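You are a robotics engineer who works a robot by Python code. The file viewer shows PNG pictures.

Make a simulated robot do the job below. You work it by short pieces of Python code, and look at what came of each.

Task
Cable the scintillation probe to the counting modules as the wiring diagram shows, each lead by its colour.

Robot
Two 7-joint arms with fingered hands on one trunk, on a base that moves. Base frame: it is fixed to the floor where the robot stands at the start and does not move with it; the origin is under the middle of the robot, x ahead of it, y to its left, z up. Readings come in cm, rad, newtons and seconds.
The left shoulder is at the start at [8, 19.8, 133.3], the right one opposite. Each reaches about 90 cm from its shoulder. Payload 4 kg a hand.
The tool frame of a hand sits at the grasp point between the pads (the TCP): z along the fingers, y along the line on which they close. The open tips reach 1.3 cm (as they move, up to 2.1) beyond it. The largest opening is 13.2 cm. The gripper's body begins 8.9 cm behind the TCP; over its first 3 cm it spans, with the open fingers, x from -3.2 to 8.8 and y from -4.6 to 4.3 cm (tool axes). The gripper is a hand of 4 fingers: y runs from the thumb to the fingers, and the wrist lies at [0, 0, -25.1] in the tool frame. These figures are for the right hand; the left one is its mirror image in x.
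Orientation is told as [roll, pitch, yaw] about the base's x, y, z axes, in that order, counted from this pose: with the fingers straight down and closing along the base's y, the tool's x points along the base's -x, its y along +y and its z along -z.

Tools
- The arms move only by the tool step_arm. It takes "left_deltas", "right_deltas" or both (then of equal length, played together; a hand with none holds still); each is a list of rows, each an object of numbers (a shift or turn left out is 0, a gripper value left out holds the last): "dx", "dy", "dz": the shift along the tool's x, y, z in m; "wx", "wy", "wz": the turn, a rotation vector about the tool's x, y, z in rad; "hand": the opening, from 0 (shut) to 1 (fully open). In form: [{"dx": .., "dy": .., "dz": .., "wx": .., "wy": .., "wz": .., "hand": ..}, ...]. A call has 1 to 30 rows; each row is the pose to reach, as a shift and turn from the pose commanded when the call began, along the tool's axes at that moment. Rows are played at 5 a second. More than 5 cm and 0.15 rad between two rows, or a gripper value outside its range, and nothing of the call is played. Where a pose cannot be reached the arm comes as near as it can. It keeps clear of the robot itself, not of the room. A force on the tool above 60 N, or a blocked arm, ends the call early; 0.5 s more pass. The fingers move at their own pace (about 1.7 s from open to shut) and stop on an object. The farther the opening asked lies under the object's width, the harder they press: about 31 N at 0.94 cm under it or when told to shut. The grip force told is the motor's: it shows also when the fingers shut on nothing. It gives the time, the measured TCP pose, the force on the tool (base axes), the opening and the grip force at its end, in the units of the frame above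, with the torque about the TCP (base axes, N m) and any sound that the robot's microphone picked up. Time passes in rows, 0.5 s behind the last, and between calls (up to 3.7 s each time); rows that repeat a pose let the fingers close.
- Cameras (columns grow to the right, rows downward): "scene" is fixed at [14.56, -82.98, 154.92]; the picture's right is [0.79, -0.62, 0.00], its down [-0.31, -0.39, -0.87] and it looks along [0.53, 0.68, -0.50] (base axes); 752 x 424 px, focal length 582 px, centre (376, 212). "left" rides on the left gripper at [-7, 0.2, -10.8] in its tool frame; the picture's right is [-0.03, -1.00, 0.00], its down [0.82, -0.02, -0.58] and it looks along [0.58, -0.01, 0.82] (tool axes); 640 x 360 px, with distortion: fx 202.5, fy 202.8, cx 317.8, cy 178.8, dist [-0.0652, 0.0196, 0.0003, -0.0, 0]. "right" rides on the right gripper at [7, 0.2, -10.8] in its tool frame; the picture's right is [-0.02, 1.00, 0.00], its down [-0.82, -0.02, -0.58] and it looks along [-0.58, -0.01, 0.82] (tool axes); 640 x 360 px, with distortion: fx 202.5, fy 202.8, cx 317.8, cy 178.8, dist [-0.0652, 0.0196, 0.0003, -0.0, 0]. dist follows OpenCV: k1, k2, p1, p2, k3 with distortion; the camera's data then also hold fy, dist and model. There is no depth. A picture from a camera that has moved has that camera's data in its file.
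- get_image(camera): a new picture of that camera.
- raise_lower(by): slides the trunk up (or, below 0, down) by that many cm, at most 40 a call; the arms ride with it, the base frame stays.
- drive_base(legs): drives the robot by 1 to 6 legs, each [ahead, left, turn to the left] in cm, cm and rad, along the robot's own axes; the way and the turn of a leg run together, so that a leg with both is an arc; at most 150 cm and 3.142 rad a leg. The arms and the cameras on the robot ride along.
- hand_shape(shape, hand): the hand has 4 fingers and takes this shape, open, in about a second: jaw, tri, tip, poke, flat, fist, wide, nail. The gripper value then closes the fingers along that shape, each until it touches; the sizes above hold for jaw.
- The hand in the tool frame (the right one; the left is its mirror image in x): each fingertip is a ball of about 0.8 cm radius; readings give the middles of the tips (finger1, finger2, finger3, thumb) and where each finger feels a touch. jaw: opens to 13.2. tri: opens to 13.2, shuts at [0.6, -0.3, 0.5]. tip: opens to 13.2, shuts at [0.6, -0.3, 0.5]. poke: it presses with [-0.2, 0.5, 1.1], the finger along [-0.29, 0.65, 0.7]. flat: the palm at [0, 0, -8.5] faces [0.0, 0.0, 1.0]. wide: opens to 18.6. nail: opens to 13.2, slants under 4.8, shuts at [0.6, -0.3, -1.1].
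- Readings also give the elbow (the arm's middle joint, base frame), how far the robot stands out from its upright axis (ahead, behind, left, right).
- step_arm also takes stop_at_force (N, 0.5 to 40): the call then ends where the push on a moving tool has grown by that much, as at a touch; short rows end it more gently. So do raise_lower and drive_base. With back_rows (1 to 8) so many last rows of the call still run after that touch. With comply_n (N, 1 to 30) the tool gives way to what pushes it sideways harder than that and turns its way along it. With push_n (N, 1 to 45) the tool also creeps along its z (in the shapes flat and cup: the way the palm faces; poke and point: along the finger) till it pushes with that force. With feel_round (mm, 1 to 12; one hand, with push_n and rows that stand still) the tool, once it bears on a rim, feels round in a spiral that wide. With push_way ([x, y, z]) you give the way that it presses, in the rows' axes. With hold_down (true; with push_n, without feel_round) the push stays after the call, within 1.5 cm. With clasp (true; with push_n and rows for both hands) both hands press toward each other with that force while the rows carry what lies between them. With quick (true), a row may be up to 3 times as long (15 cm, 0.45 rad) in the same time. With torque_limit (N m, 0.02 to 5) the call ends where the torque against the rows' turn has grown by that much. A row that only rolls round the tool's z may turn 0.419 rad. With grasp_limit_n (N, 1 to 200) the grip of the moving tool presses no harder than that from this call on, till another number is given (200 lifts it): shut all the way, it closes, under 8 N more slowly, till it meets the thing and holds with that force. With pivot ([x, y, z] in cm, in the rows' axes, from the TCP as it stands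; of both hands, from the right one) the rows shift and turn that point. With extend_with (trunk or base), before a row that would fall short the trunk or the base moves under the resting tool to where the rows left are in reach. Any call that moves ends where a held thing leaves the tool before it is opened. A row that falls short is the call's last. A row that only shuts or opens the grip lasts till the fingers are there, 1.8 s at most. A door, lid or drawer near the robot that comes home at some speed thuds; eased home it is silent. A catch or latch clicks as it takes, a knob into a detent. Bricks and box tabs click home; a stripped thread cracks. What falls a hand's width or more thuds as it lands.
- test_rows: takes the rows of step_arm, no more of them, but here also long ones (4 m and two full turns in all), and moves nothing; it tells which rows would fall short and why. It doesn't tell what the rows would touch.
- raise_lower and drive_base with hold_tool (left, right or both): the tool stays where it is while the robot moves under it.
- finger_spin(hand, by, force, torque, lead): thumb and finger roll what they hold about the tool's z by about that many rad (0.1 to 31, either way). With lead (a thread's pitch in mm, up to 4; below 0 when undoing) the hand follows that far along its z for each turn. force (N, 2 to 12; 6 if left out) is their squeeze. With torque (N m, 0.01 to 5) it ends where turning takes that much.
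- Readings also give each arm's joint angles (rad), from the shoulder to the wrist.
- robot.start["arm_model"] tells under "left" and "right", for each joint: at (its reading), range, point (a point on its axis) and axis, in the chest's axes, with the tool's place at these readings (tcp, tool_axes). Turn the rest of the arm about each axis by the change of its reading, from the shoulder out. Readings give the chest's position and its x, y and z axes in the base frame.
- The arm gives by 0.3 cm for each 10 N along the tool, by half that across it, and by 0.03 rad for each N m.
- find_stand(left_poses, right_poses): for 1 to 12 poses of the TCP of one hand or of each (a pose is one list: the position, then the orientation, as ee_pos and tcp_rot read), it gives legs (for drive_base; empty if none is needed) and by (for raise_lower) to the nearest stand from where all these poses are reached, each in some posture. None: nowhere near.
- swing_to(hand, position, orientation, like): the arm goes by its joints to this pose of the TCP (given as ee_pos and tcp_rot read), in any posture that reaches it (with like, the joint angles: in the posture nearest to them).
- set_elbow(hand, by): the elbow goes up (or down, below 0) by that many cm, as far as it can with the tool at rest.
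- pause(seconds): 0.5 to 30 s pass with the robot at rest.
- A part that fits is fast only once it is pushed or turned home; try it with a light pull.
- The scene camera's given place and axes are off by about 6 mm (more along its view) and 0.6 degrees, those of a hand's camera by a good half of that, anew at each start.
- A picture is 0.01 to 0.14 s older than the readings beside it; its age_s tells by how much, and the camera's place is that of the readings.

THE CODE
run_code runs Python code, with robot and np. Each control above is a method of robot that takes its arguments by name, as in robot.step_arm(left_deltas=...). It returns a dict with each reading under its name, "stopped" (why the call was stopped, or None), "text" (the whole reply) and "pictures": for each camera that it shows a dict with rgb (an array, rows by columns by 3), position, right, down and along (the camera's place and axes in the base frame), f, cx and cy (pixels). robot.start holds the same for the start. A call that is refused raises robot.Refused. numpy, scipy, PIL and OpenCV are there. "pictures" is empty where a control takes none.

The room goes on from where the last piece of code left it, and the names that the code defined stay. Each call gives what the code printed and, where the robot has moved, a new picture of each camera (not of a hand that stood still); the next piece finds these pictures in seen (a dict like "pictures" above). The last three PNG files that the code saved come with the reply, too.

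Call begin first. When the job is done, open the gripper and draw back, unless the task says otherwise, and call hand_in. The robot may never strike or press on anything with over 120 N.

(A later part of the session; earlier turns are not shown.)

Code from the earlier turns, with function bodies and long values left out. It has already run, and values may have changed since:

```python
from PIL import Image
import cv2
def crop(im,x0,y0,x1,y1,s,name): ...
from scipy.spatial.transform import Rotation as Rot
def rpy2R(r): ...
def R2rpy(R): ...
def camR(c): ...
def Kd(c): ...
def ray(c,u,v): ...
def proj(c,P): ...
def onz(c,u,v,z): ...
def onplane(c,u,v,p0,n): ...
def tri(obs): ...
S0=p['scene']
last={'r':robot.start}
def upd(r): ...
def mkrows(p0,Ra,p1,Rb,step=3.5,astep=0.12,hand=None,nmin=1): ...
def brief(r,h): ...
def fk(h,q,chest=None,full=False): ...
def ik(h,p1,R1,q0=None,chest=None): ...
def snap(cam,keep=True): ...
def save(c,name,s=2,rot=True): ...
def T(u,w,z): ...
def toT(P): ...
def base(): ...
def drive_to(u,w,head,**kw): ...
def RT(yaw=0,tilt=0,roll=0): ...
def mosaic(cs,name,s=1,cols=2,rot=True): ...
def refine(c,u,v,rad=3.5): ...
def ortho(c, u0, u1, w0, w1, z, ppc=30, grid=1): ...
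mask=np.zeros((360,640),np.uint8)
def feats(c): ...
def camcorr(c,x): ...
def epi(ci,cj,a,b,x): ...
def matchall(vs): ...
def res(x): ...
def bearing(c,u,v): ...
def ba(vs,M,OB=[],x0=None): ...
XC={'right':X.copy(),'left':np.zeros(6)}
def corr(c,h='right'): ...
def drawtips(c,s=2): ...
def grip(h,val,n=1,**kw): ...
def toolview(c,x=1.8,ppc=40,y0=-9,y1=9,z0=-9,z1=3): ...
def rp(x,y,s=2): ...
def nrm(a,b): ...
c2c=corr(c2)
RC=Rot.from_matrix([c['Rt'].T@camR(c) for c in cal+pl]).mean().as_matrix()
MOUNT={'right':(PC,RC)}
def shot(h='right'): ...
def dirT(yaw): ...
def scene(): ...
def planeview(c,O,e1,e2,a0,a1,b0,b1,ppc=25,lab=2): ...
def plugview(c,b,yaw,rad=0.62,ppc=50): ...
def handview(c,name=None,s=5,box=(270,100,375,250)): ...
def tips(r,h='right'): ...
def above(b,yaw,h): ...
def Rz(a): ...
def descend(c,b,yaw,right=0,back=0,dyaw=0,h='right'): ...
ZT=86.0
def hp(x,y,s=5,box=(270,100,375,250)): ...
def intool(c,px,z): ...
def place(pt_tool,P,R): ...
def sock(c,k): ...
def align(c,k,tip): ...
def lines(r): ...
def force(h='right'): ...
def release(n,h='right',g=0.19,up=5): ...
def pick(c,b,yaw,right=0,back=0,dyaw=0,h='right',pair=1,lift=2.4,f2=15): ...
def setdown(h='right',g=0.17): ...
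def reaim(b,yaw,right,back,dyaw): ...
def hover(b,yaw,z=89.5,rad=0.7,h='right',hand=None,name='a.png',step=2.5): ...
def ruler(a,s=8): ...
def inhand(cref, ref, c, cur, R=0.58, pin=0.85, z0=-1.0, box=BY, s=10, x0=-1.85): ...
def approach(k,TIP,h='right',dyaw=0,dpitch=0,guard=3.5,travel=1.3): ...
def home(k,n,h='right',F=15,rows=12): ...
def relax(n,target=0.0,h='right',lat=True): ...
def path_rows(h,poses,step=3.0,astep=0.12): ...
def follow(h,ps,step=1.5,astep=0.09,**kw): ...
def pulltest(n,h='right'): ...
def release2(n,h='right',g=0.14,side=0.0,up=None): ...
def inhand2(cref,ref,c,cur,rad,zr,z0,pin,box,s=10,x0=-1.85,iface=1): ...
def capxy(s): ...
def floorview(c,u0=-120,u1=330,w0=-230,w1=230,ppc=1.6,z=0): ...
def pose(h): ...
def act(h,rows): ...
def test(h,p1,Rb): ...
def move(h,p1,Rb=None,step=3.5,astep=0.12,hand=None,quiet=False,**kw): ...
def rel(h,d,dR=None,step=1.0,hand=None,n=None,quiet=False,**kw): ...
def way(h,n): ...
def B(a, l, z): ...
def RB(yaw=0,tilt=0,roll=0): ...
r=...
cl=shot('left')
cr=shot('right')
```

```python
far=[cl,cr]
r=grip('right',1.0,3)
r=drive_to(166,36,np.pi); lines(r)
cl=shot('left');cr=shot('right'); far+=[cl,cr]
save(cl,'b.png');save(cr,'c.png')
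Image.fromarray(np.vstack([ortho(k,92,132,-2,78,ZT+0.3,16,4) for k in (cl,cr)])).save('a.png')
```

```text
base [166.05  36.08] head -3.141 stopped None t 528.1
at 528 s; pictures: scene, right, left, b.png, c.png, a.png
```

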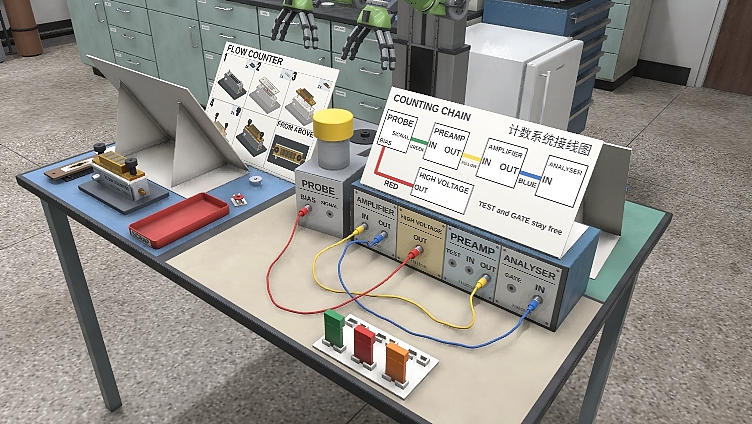

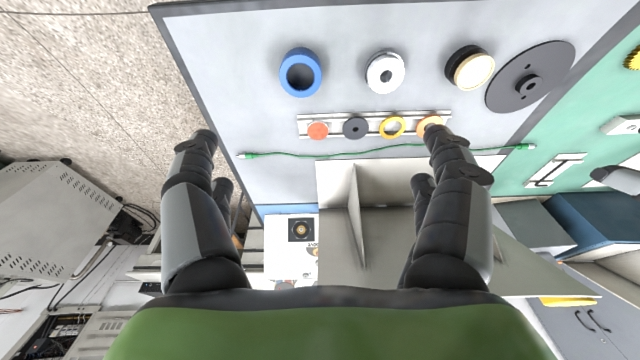

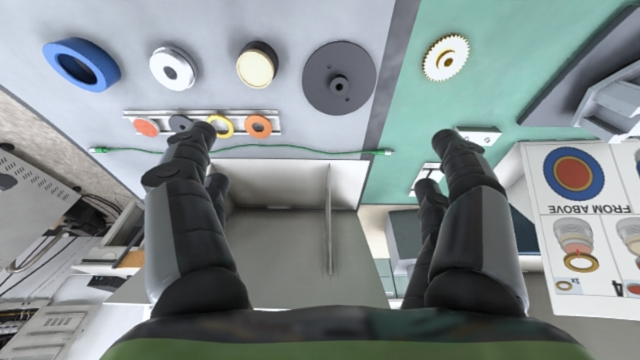

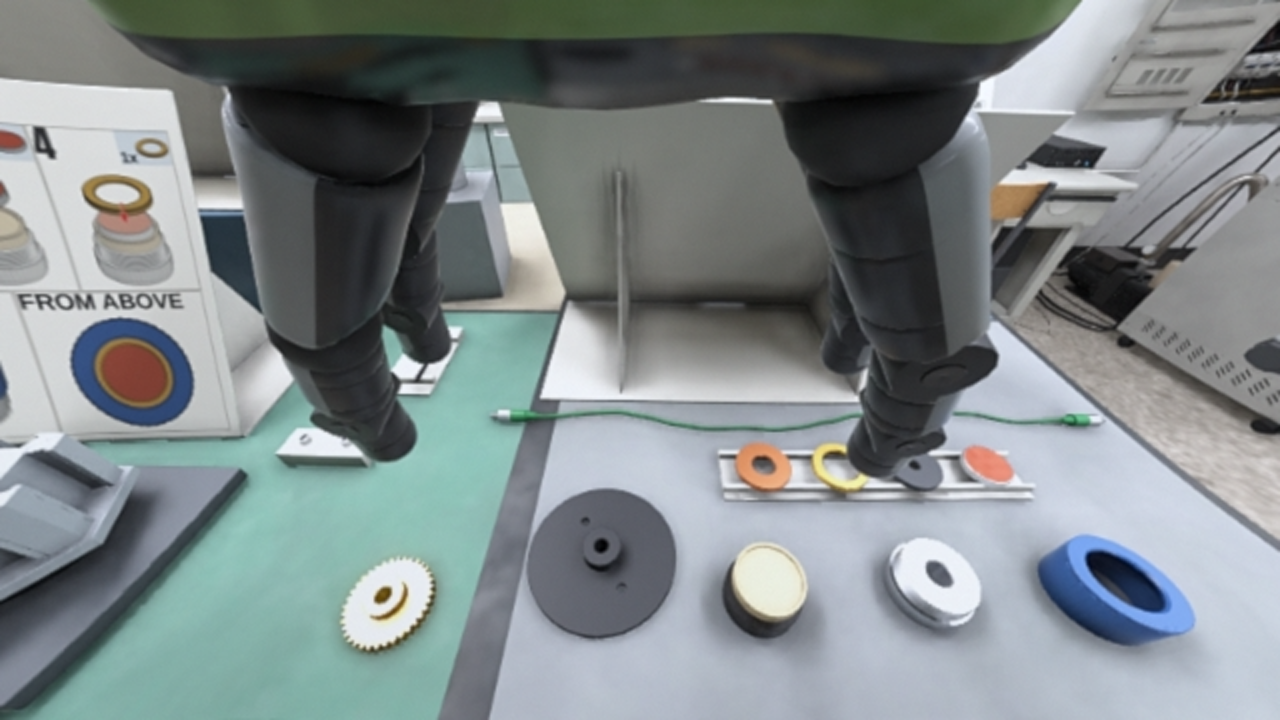

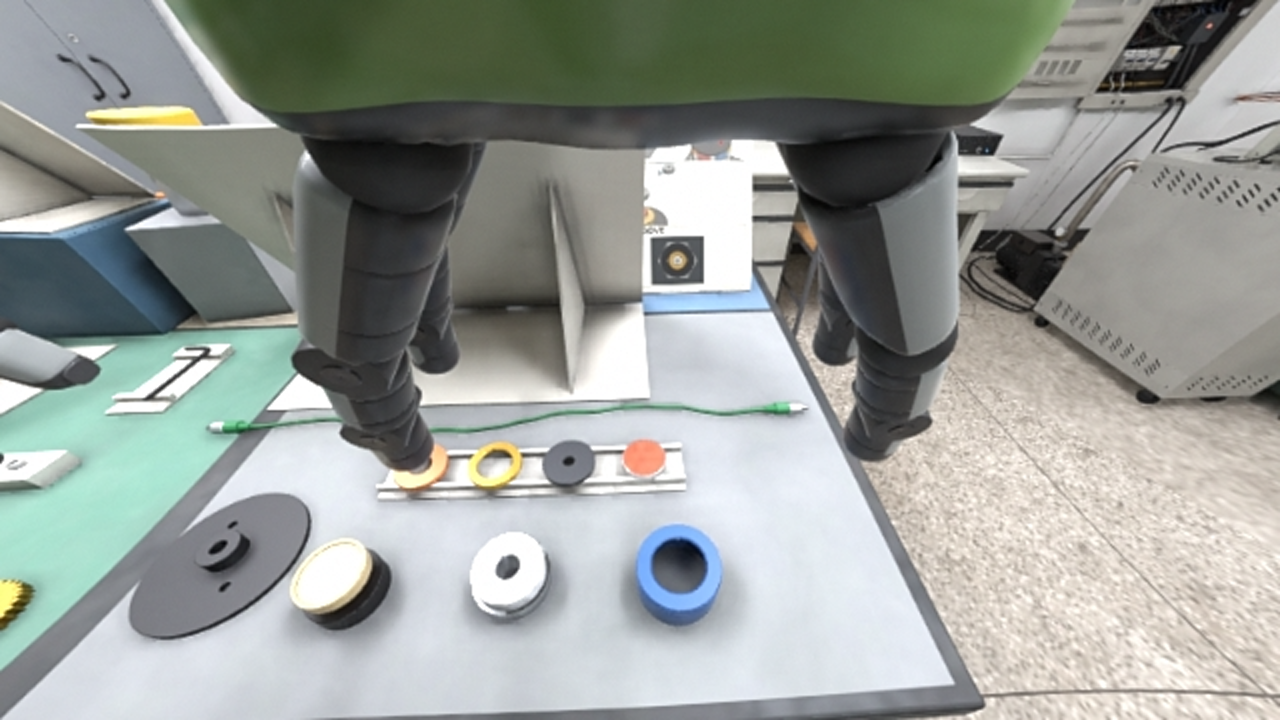

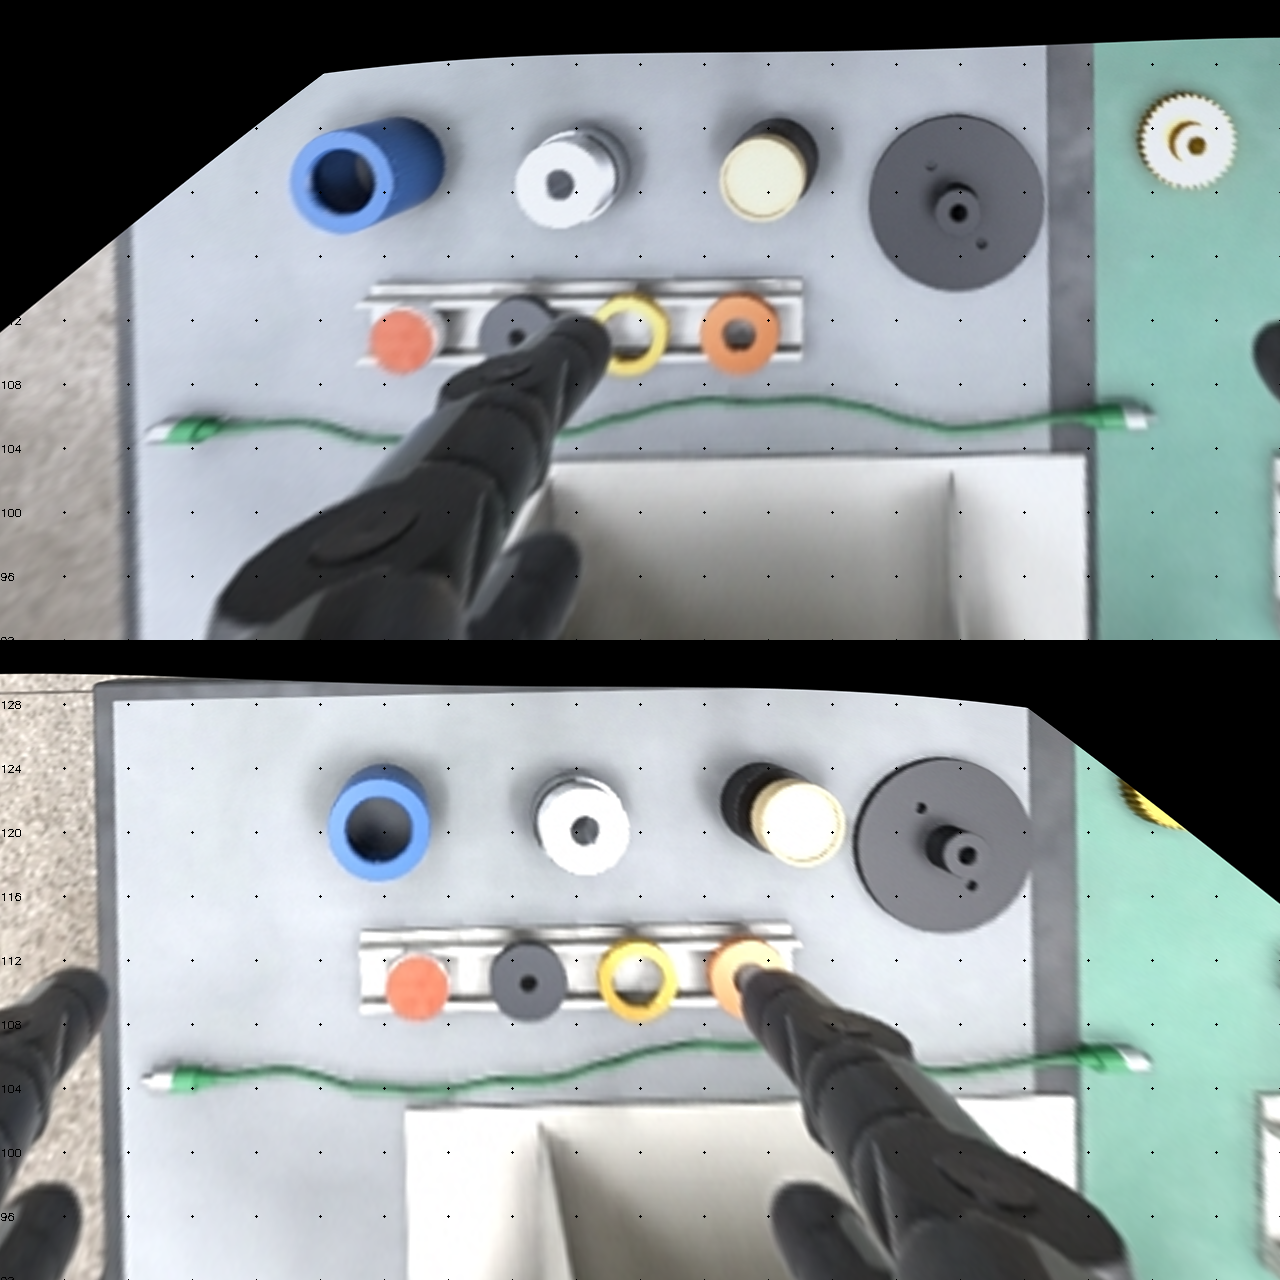

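```python
print(tri([(cr,*rp(77,126)),(c2c,*rp(322,491)),(S0,340,69)]),toT(tri([(cr,*rp(77,126)),(c2c,*rp(322,491)),(S0,340,69)])[0]))
print(toT(tri([(cl,*rp(1075,113)),(S0,227,42)])[0]))
print('foot',toT(onz(cl,*rp(567,298),ZT+0.3)),toT(onz(cl,*rp(540,398),ZT+0.3)),toT(onz(cr,*rp(643,302),ZT+0.3)),toT(onz(cr,*rp(650,398),ZT+0.3)))
print('block',toT(onz(cl,*rp(370,465),ZT)),'hexkey',toT(onz(cl,*rp(432,394),ZT)),'card2 corner',toT(onz(cl,*rp(245,437),ZT)))
for nm,(u,v) in {'A':(520,416),'B':(1075,420)}.items(): print(nm,toT(onz(cl,*rp(u,v),ZT+0.7)))
for nm,(u,v) in {'A':(232,427),'B':(781,407)}.items(): print(nm,toT(onz(cr,*rp(u,v),ZT+0.7)))
```

```text
(array([ 94.19,  33.43, 112.73]), [0.52, 0.56, 1.03]) [ 99.38  10.58 112.73]
[ 98.96  52.15 113.1 ]
foot [84.13  9.82 86.3 ] [103.5   10.24  86.3 ] [83.7  52.37 86.3 ] [102.69  52.74  86.3 ]
block [112.17  -3.59  86.  ] hexkey [103.07  -1.59  86.  ] card2 corner [109.61 -17.83  86.  ]
A [106.38   8.95  86.7 ]
B [105.53  65.1   86.7 ]
A [106.27   9.47  86.7 ]
B [104.8   66.17  86.7 ]
at 528 s; pictures: none, as the robot has not moved
```

```python
def rawshot(h):
    r=robot.get_image(camera=h); c=dict(r['pictures'][h]); c['tcp'],c['Rt']=pose(h); c['hand']=h; return c
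r=drive_to(162,37,np.pi)
r=grip('left',0.6,2)
PI=np.pi
LV=[rawshot('left')]
for uwz,y,t in [((118,8,104),PI+0.5,0.35),((118,22,100),PI+0.0,0.0),((116,28,100),PI-0.7,0.2),((114,14,99),PI+0.8,0.0),((112,12,98),PI+1.5,0.0),((120,4,104),PI+0.9,0.45),((118,14,99),PI+0.1,0.45)]:
    tt=test('left',T(*uwz),RT(y,t))
    if 'every row' not in tt: print(uwz,tt[:150]); continue
    r=move('left',T(*uwz),RT(y,t),quiet=True,step=3); lines(r); r=upd(robot.pause(seconds=0.5)); LV.append(rawshot('left'))
mosaic(LV,'a.png',1,2)
```

```text
base [161.54  37.15] head -3.137 stopped None t 529.6
  >> stops so far: 1
  >> stopped in row 5 (left hand): the arm was blocked (arm near the robot's body); the commanded pose is now the measured one
  >> stops so far: 1
  >> stops so far: 1
  >> stops so far: 1
  >> stops so far: 1
  >> stops so far: 1
  >> stops so far: 1
at 548 s; pictures: scene, right, left, a.png
```

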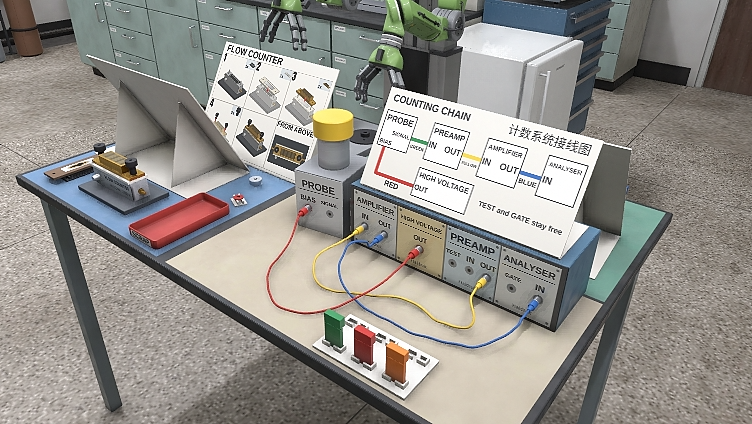

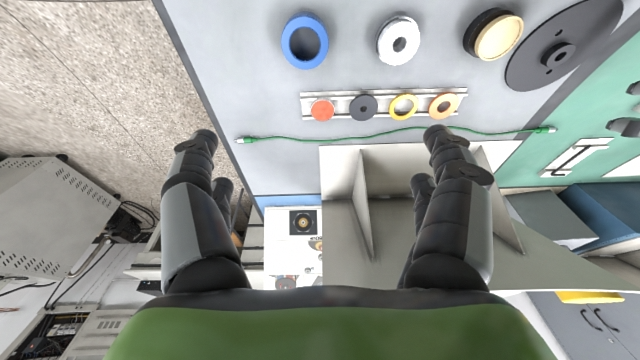

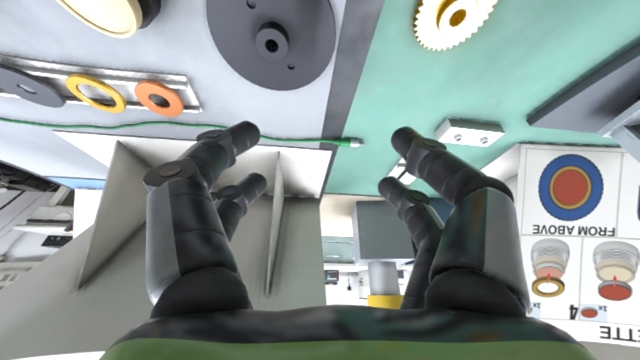

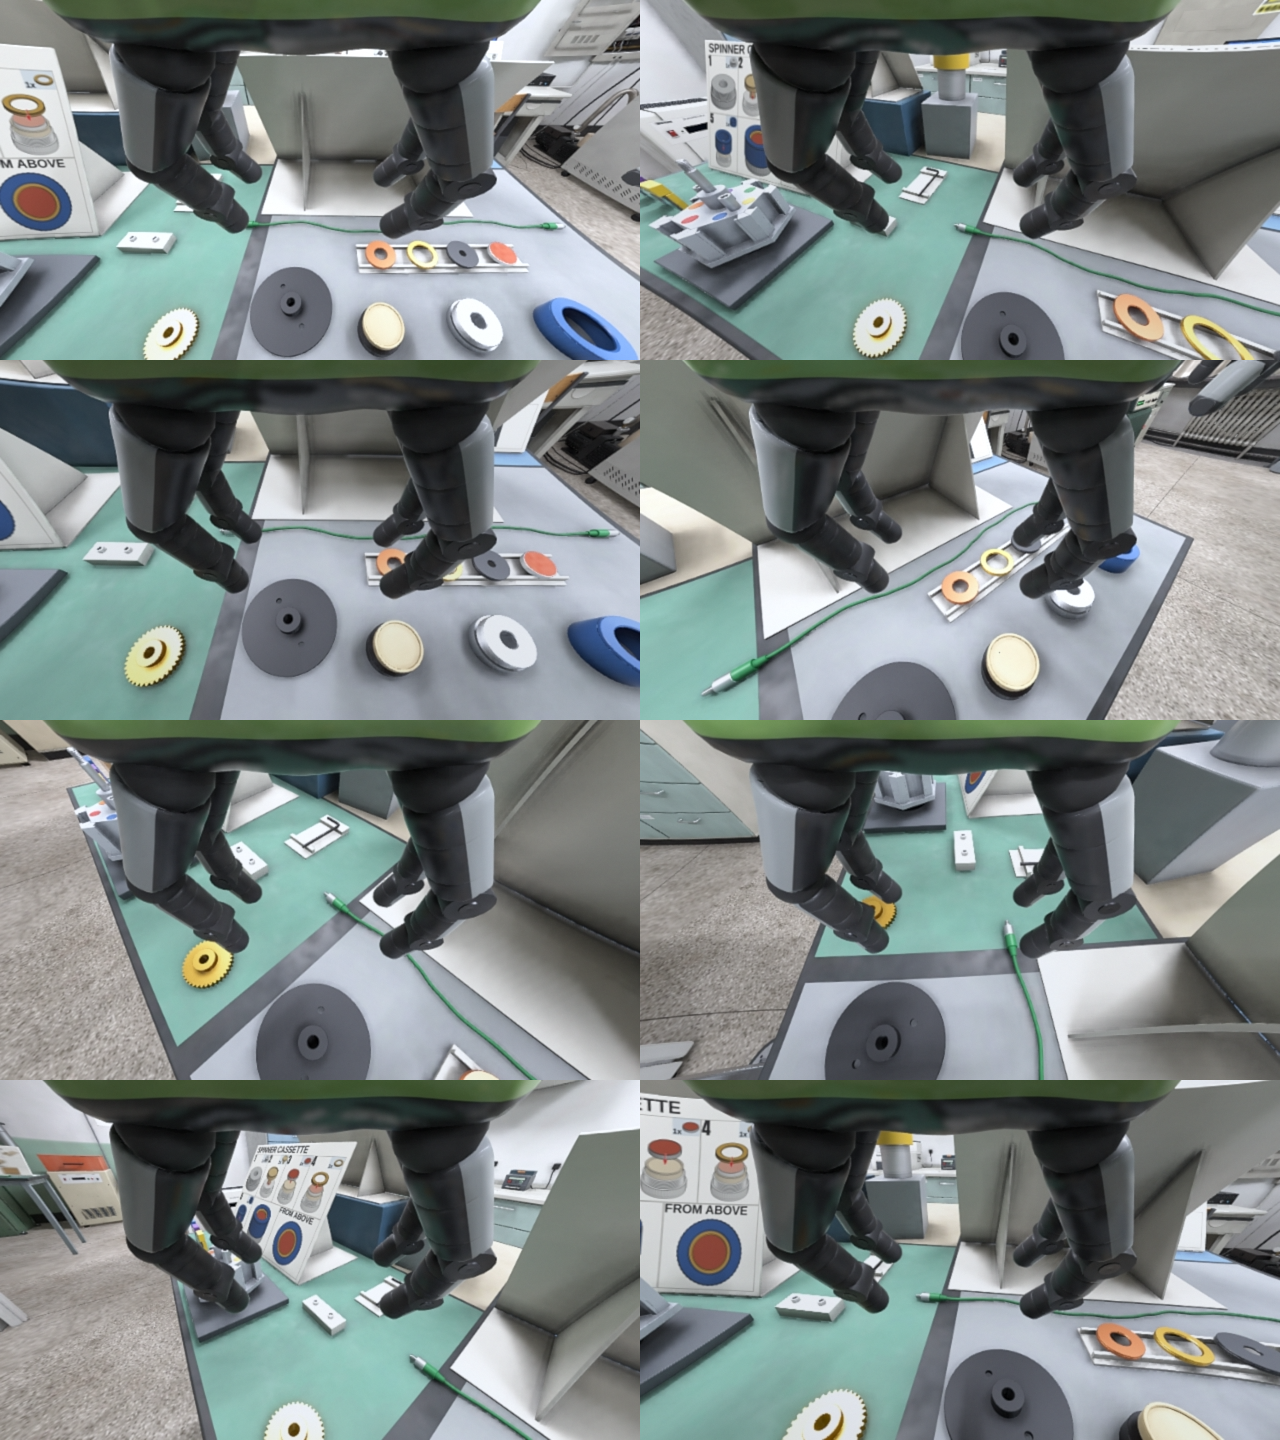

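```python
print(last['r']['left_joint angles'],last['r']['left_elbow'])
st=np.array([c['rgb'].astype(float).mean(2) for c in LV]); m=(np.percentile(st,85,axis=0)<105)|((st.std(0)<18))
m=cv2.dilate(cv2.morphologyEx(m.astype(np.uint8),cv2.MORPH_OPEN,np.ones((5,5))),np.ones((15,15)))
mask_r=mask.copy(); mask=((1-m)*255).astype(np.uint8); mask[295:]=0
cv2.fillPoly(mask,[np.array([[140,170],[230,150],[255,310],[140,310]]),np.array([[450,160],[530,180],[530,310],[420,310]])],0)
ML=matchall(LV); print([(i,j,len(a)) for i,j,a,b in ML])
XL,sdl,dv,_=ba(LV,ML,[])
print(XL.round(4).tolist(),sdl.round(4).tolist()); print(dv*[1,1,1,100,100,100])
XC['left']=XL
LVc=[corr(c,'left') for c in LV]
PCL=np.mean([c['Rt'].T@(c['position']-c['tcp']) for c in LVc],0); RCL=Rot.from_matrix([c['Rt'].T@camR(c) for c in LVc]).mean().as_matrix()
print('raw',np.mean([c['Rt'].T@(c['position']-c['tcp']) for c in LV],0),'corr',PCL,np.std([c['Rt'].T@(c['position']-c['tcp']) for c in LVc],0))
print(RCL.round(4).tolist()); print(RC.round(4).tolist())
MOUNT['left']=(PCL,RCL)
out=[];HS={}
for h in ('right','left'):
    r=grip(h,0.2,3); r=grip(h,0.1,3); tips(r,h); c=shot(h); HS[h]=c; out+=[toolview(c,2.6,45,-8,8,-7,3),toolview(c,-1.0,45,-8,8,-7,3)]
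Image.fromarray(np.vstack([np.hstack(out[:2]),np.hstack(out[2:])])).save('a.png')
```

```text
[0.089, -0.703, 0.88, 1.81, 2.55, 1.859, 0.988] [149.89, 54.16, 112.63]
[(0, 1, 17), (0, 2, 83), (0, 3, 12), (0, 4, 12), (0, 6, 11), (0, 7, 60), (1, 2, 14), (1, 3, 8), (1, 4, 27), (1, 5, 9), (1, 6, 28), (1, 7, 47), (2, 3, 19), (2, 4, 10), (2, 6, 10), (2, 7, 29), (3, 6, 8), (3, 7, 9), (4, 5, 15), (4, 6, 61), (4, 7, 13), (6, 7, 27)]
[-0.4441, 0.0943, 0.1508, -0.0052, 0.0011, -0.0007] [0.0563, 0.1237, 0.1131, 0.002, 0.0028, 0.0027]
[[ 0.03  0.04  0.02  0.05  0.    0.04]
 [ 0.02  0.01 -0.03 -0.11  0.19  0.15]
 [-0.   -0.03  0.01  0.12  0.09 -0.11]
 [-0.03 -0.02 -0.02  0.02 -0.14  0.  ]
 [-0.04  0.04  0.02  0.04 -0.14 -0.09]
 [ 0.02 -0.03 -0.    0.06  0.03  0.08]
 [ 0.01 -0.02  0.01 -0.04 -0.06 -0.04]
 [-0.02  0.02 -0.   -0.19  0.03 -0.05]]
raw [  6.97  -0.08 -10.83] corr [  6.79  -0.52 -10.76] [0.08 0.06 0.1 ]
[[0.0266, -0.8128, -0.5819], [0.9996, 0.0208, 0.0166], [-0.0014, -0.5822, 0.8131]]
[[-0.022, -0.8152, -0.5787], [0.9997, -0.0207, -0.0088], [-0.0048, -0.5788, 0.8155]]
gap 1.28 grip 0.0 tips [[1.79, 1.47, -1.13], [-1.74, 1.38, -1.05], [-1.77, -1.44, -1.1], [1.94, -1.47, -1.05]] touch None F [-0.8, 0.4, -0.9]
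gap 1.26 grip 0.1 tips [[-1.82, 1.42, -1.09], [1.81, 1.4, -1.1], [1.77, -1.45, -1.1], [-1.76, -1.4, -1.13]] touch None F [-0.1, 0.6, 0.3]
at 556 s; pictures: scene, right, left, a.png
```

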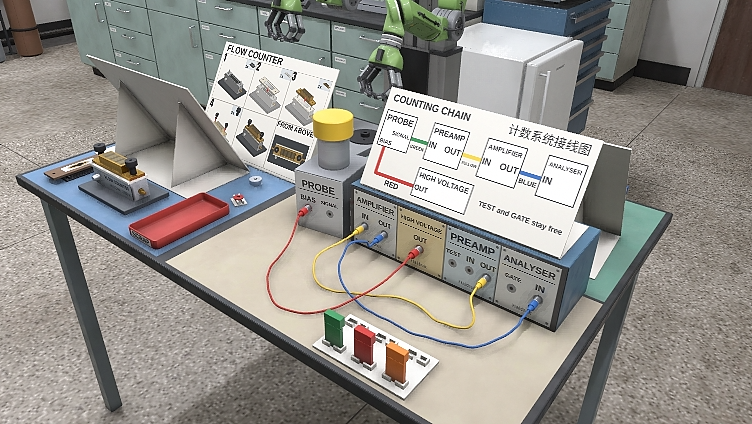

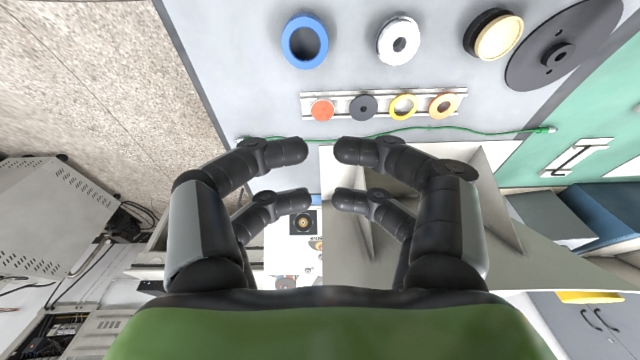

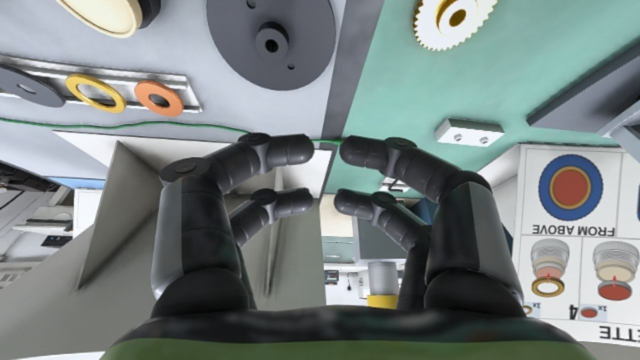

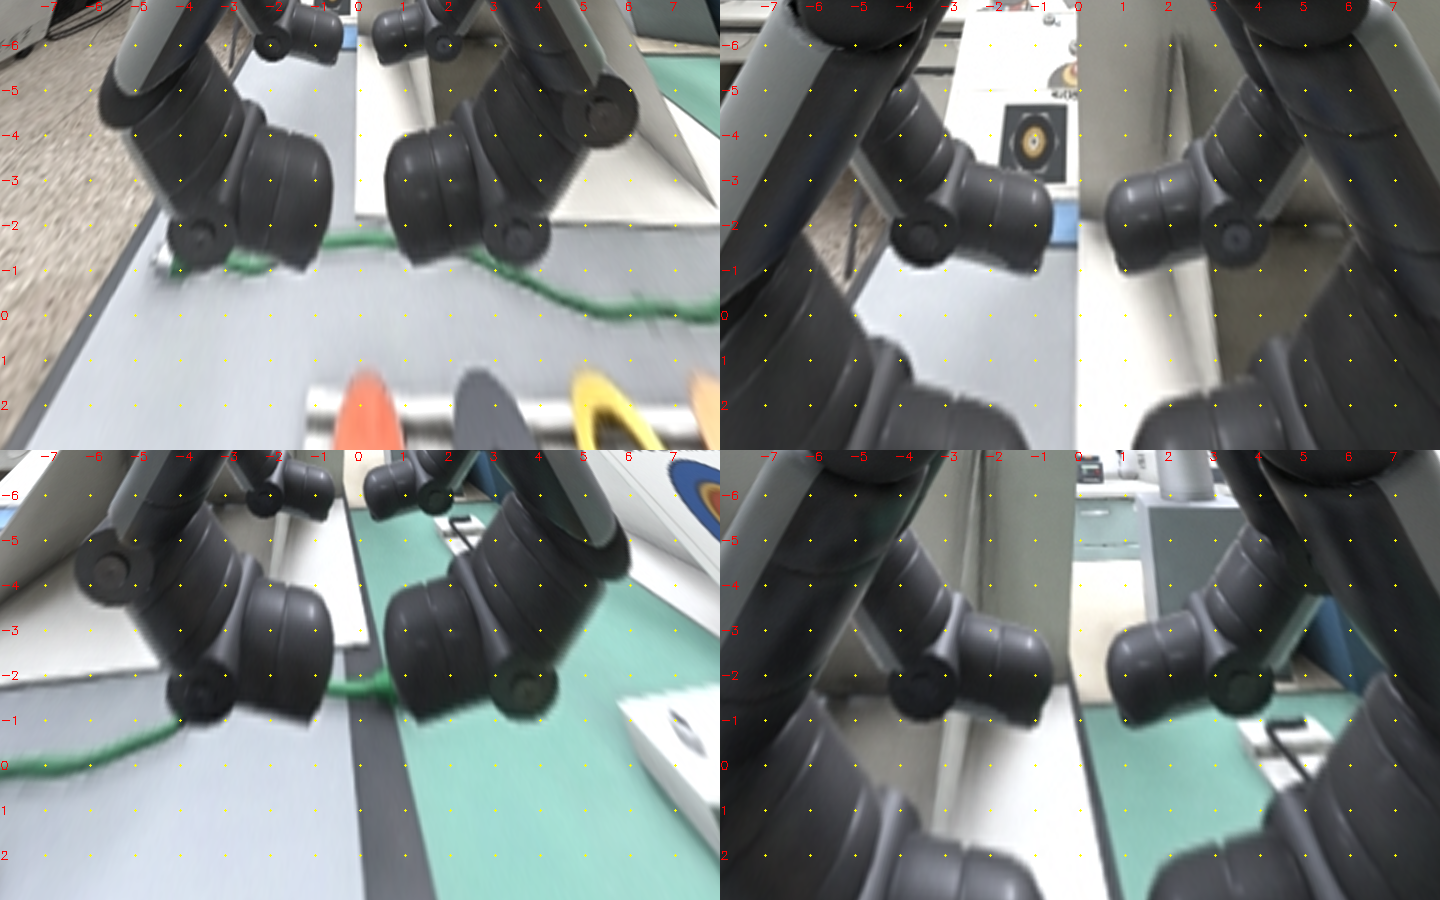

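```python
def lines(r):
    keys=('time','left_','right_','trunk','robot x','stands','chest','left j','right j','stops so far')
    for l in r['text'].split('\n'):
        if not l.startswith(keys): print('  >>',l)
b=(106.3,9.1);yaw=-1.6
P1=T(109,b[1]+1.8,96)
print(test('left',P1,RT(yaw,0)))
r=move('left',P1,RT(yaw,0),hand=0.165,step=2); lines(r); print(r['left_joint angles'])
print(test('left',T(b[0],b[1],89.5)-1.8*dirT(yaw),RT(yaw,0)))
c=shot('left'); Image.fromarray(plugview(c,b,yaw,0.7)).save('b.png')
print([toT(x) for x in fk('left',last['r']['left_joint angles'],full=True)[2]])
```

```text
every row is in reach
t 559.0 stopped None left [103.47  36.12  95.99] [0.004, 0.006, 1.781] F [1.7, -1.0, 0.3] T [-0.01, 0.01, 0.03] gap 2.09 grip 0.1
[0.136, 0.042, 0.73, 1.122, 2.213, 2.417, 2.054]
every row is in reach
[array([153.69,  17.23, 151.27]), array([153.7 ,  17.23, 141.27]), array([153.02,  17.14, 124.49]), array([138.85,  15.2 , 114.96]), array([128.56,  13.78, 114.63]), array([109.06,  11.1 , 121.2 ]), array([109.02,  11.05, 114.2 ])]
at 559 s; pictures: scene, left, b.png
```

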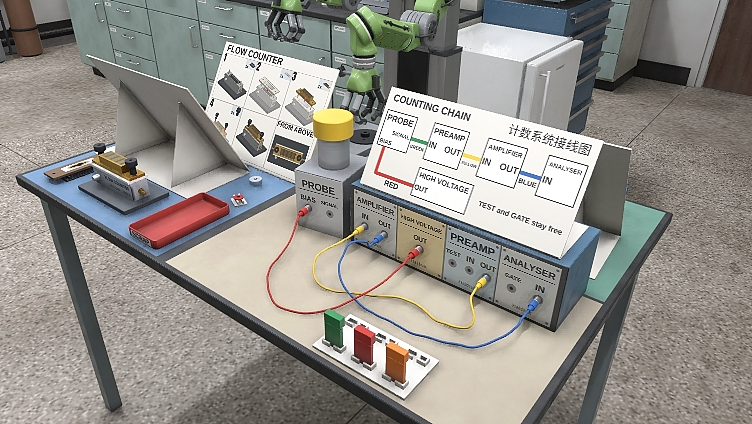

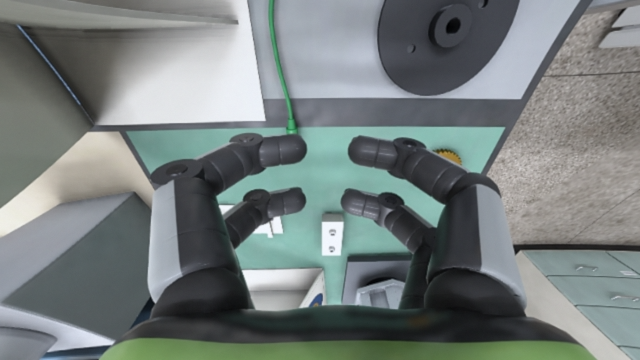

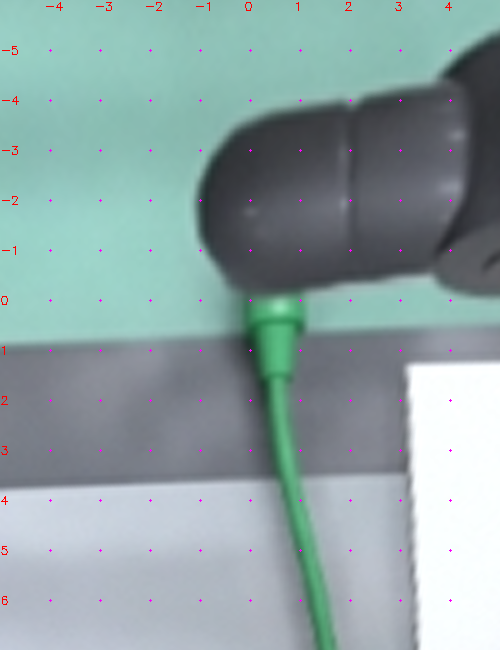

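```python
b,yaw=reaim(b,yaw,0.5,0.0,0.0)
r=move('left',T(b[0],b[1],89.5)-1.8*dirT(yaw),RT(yaw,0),step=1.0,hand=0.145,stop_at_force=5); lines(r)
c=shot('left'); Image.fromarray(plugview(c,b,yaw,0.7)).save('a.png')
```

```text
t 562.3 stopped None left [100.41  35.35  89.47] [-0.001, -0.001, 1.778] F [-0.4, -0.2, -0.6] T [0.0, -0.01, 0.02] gap 1.99 grip 0.1
at 562 s; pictures: scene, left, a.png
```

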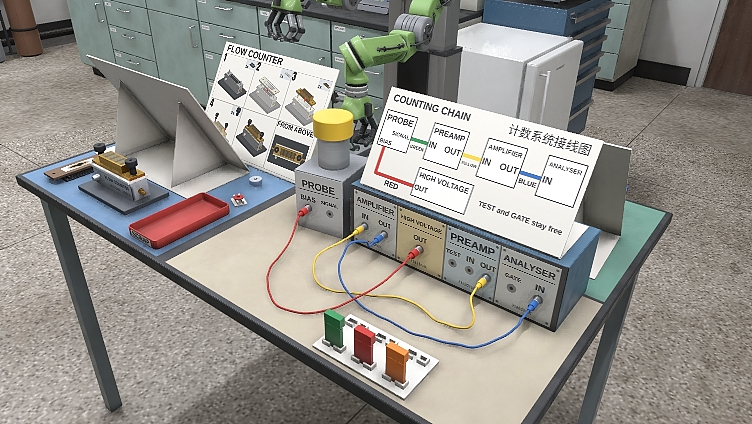

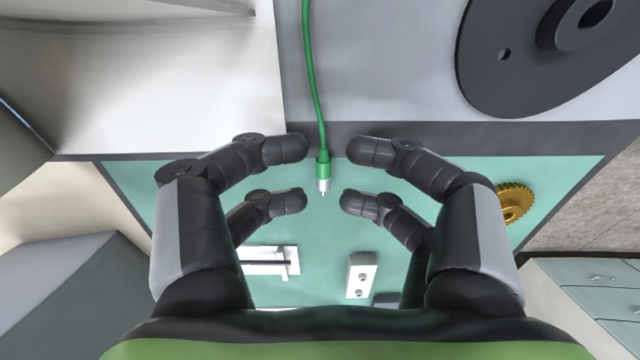

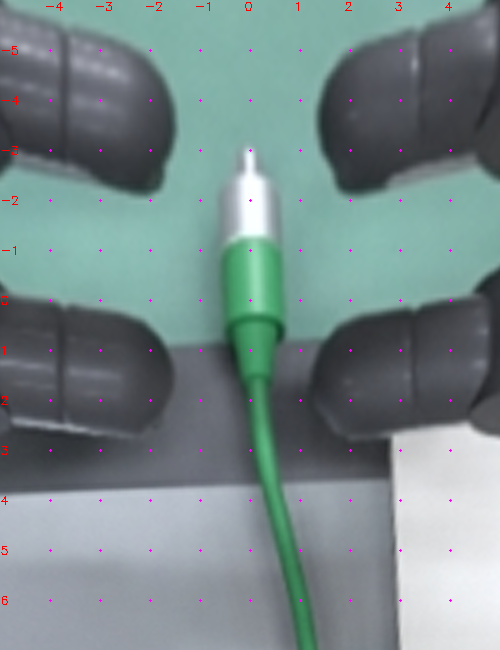

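```python
cAL,c=pick(c,b,yaw,0.07,0.08,0.035,h='left',f2=15)
```

```text
down 85.78
gap 1.98 grip 0.2 tips [[-1.8, 1.6, -1.09], [1.88, 1.74, -1.1], [1.81, -1.84, -1.18], [-1.81, -1.81, -1.1]] touch [[-1.78, 2.77, -0.67], None, None, None] F [0.1, -0.8, 0.1]
shut 85.74
gap 0.28 grip 5.1 tips [[-1.8, 0.62, -1.16], [1.78, 1.18, -1.12], [1.82, -1.23, -1.1], [-1.84, -0.79, -0.99]] touch [[-1.82, 0.61, -0.28], [1.77, 0.56, -0.86], [1.76, -0.56, -1.08], [-1.76, -0.78, -0.3]] F [1.3, 0.0, 1.7]
gap 0.26 grip 5.5 tips [[-1.78, 0.56, -0.92], [1.78, 1.18, -1.12], [1.82, -1.23, -1.1], [-1.84, -0.79, -0.99]] touch [None, [1.74, 0.57, -0.83], [1.76, -0.53, -0.96], None] F [0.3, 0.4, 0.9]
gap 0.12 grip 15.3 tips [[-1.85, 0.46, -1.09], [1.75, 1.08, -1.07], [1.8, -1.17, -1.21], [-1.84, -0.79, -0.99]] touch [None, [1.8, 0.58, -1.0], [1.72, -0.57, -1.04], None] F [0.6, 0.9, 0.4]
at 569 s; pictures: scene, left, a.png
```

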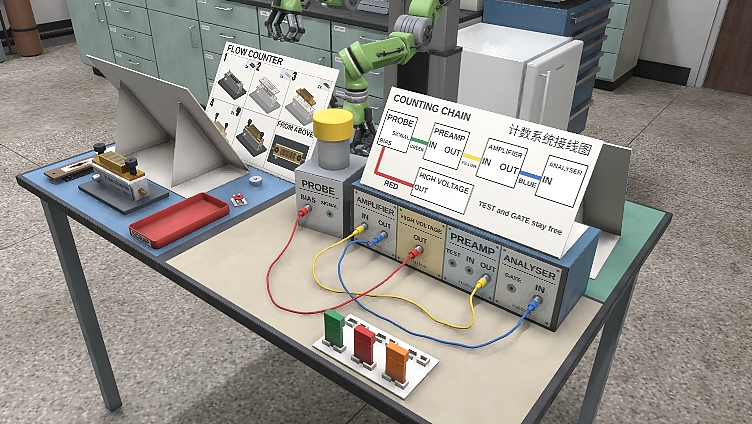

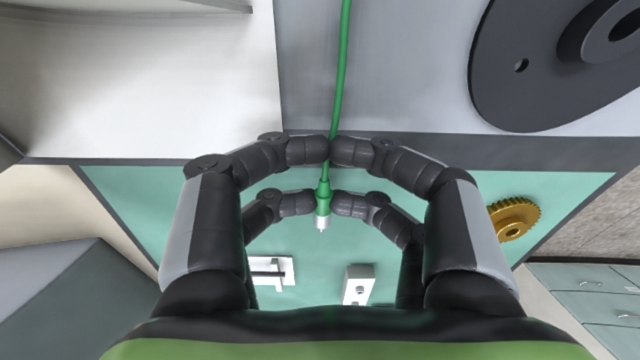

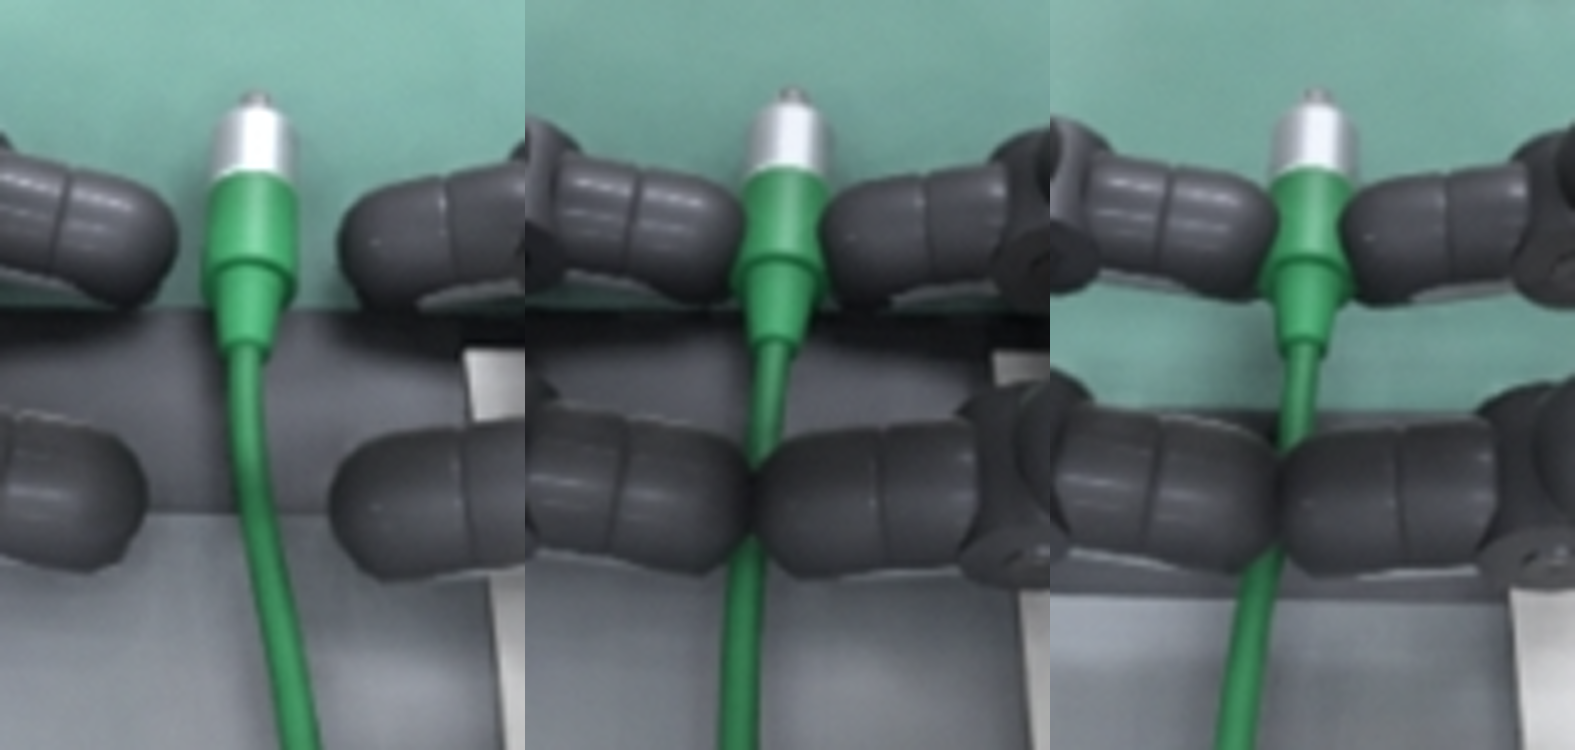

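```python
b=(104.8,66.2);yaw=1.62
P1=T(107,b[1]-1.8,96)
print(test('right',P1,RT(yaw,0)))
r=move('right',T(114,60,102),RT(2.4,0.1),hand=0.165,step=2.5); lines(r)
r=move('right',P1,RT(yaw,0),hand=0.165,step=2); lines(r); print(r['right_joint angles'])
c=hover(b,yaw,step=1.5)
```

```text
every row is in reach
t 572.0 stopped None right [ 96.76  84.88 101.99] [-0.001, -0.098, 2.635] F [0.1, 0.0, -0.2] T [-0.01, 0.02, 0.03] gap 2.02 grip 0.2
   > left_touch: [-, [1.76, 0.67, -0.98], [1.78, -0.62, -1.16], -]
t 573.9 stopped None right [89.12 87.69 96.05] [-0.001, 0.001, 1.852] F [0.1, -0.3, 0.1] T [-0.01, -0.06, 0.0] gap 2.02 grip 0.1
   > left_touch: [-, [1.78, 0.61, -0.98], [1.8, -0.63, -1.14], -]
[0.164, -0.003, 1.086, 0.667, 0.763, -2.176, 0.553]
t 575.4 stopped None right [86.98 87.04 89.53] [-0.001, 0.0, 1.853] F [0.3, -0.5, 0.4] T [0.01, 0.02, -0.03] gap 2.02 grip 0.1
   > left_touch: [-, [1.83, 0.63, -0.98], [1.8, -0.61, -1.12], -]
at 575 s; pictures: scene, right, a.png
```

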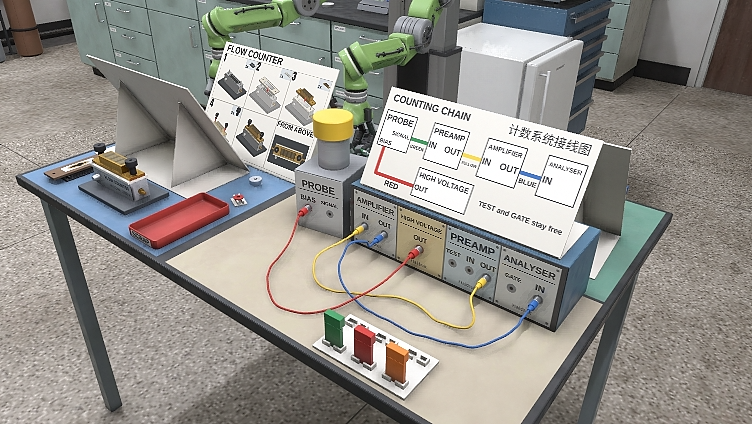

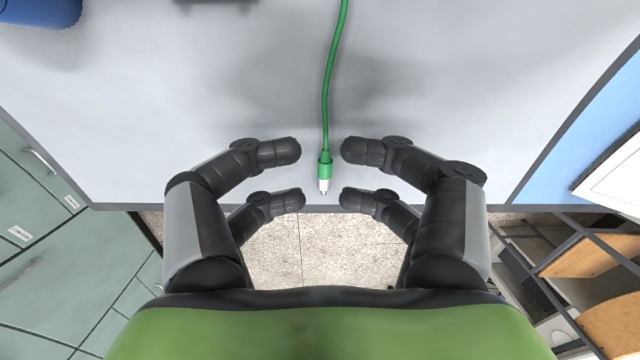

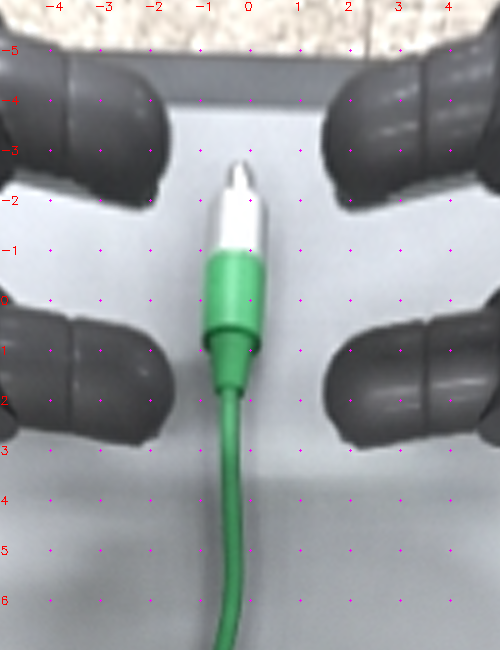

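```python
cAR,c=pick(c,b,yaw,-0.33,0.32,-0.045,h='right',f2=15)
```

```text
down 85.69
gap 2.07 grip 0.0 tips [[1.83, 1.76, -1.12], [-1.8, 1.92, -1.11], [-1.83, -1.9, -1.14], [1.88, -1.89, -1.11]] touch [None, None, [-1.89, -1.8, -0.34], None] F [-0.5, -0.2, 0.7]
shut 85.58
gap 0.4 grip 5.1 tips [[1.84, 0.62, -1.06], [-1.76, 1.25, -1.23], [-1.8, -1.22, -1.1], [1.92, -0.92, -1.08]] touch [[1.78, 0.65, -0.28], [-1.93, 0.58, -1.04], [-1.78, -0.56, -1.02], [1.81, -0.64, -0.32]] F [1.0, 0.4, 2.5]
gap 0.34 grip 5.2 tips [[1.84, 0.62, -1.06], [-1.76, 1.25, -1.23], [-1.8, -1.22, -1.1], [1.85, -0.75, -1.08]] touch [None, [-1.9, 0.56, -1.01], [-1.81, -0.61, -0.93], None] F [0.2, -0.2, -0.2]
gap 0.18 grip 14.6 tips [[1.71, 0.45, -1.09], [-1.78, 1.08, -1.27], [-1.76, -1.1, -1.15], [1.85, -0.75, -1.08]] touch [None, [-2.02, 0.56, -1.03], [-1.76, -0.63, -1.13], None] F [-1.9, -0.6, -0.9]
at 582 s; pictures: scene, right, a.png
```

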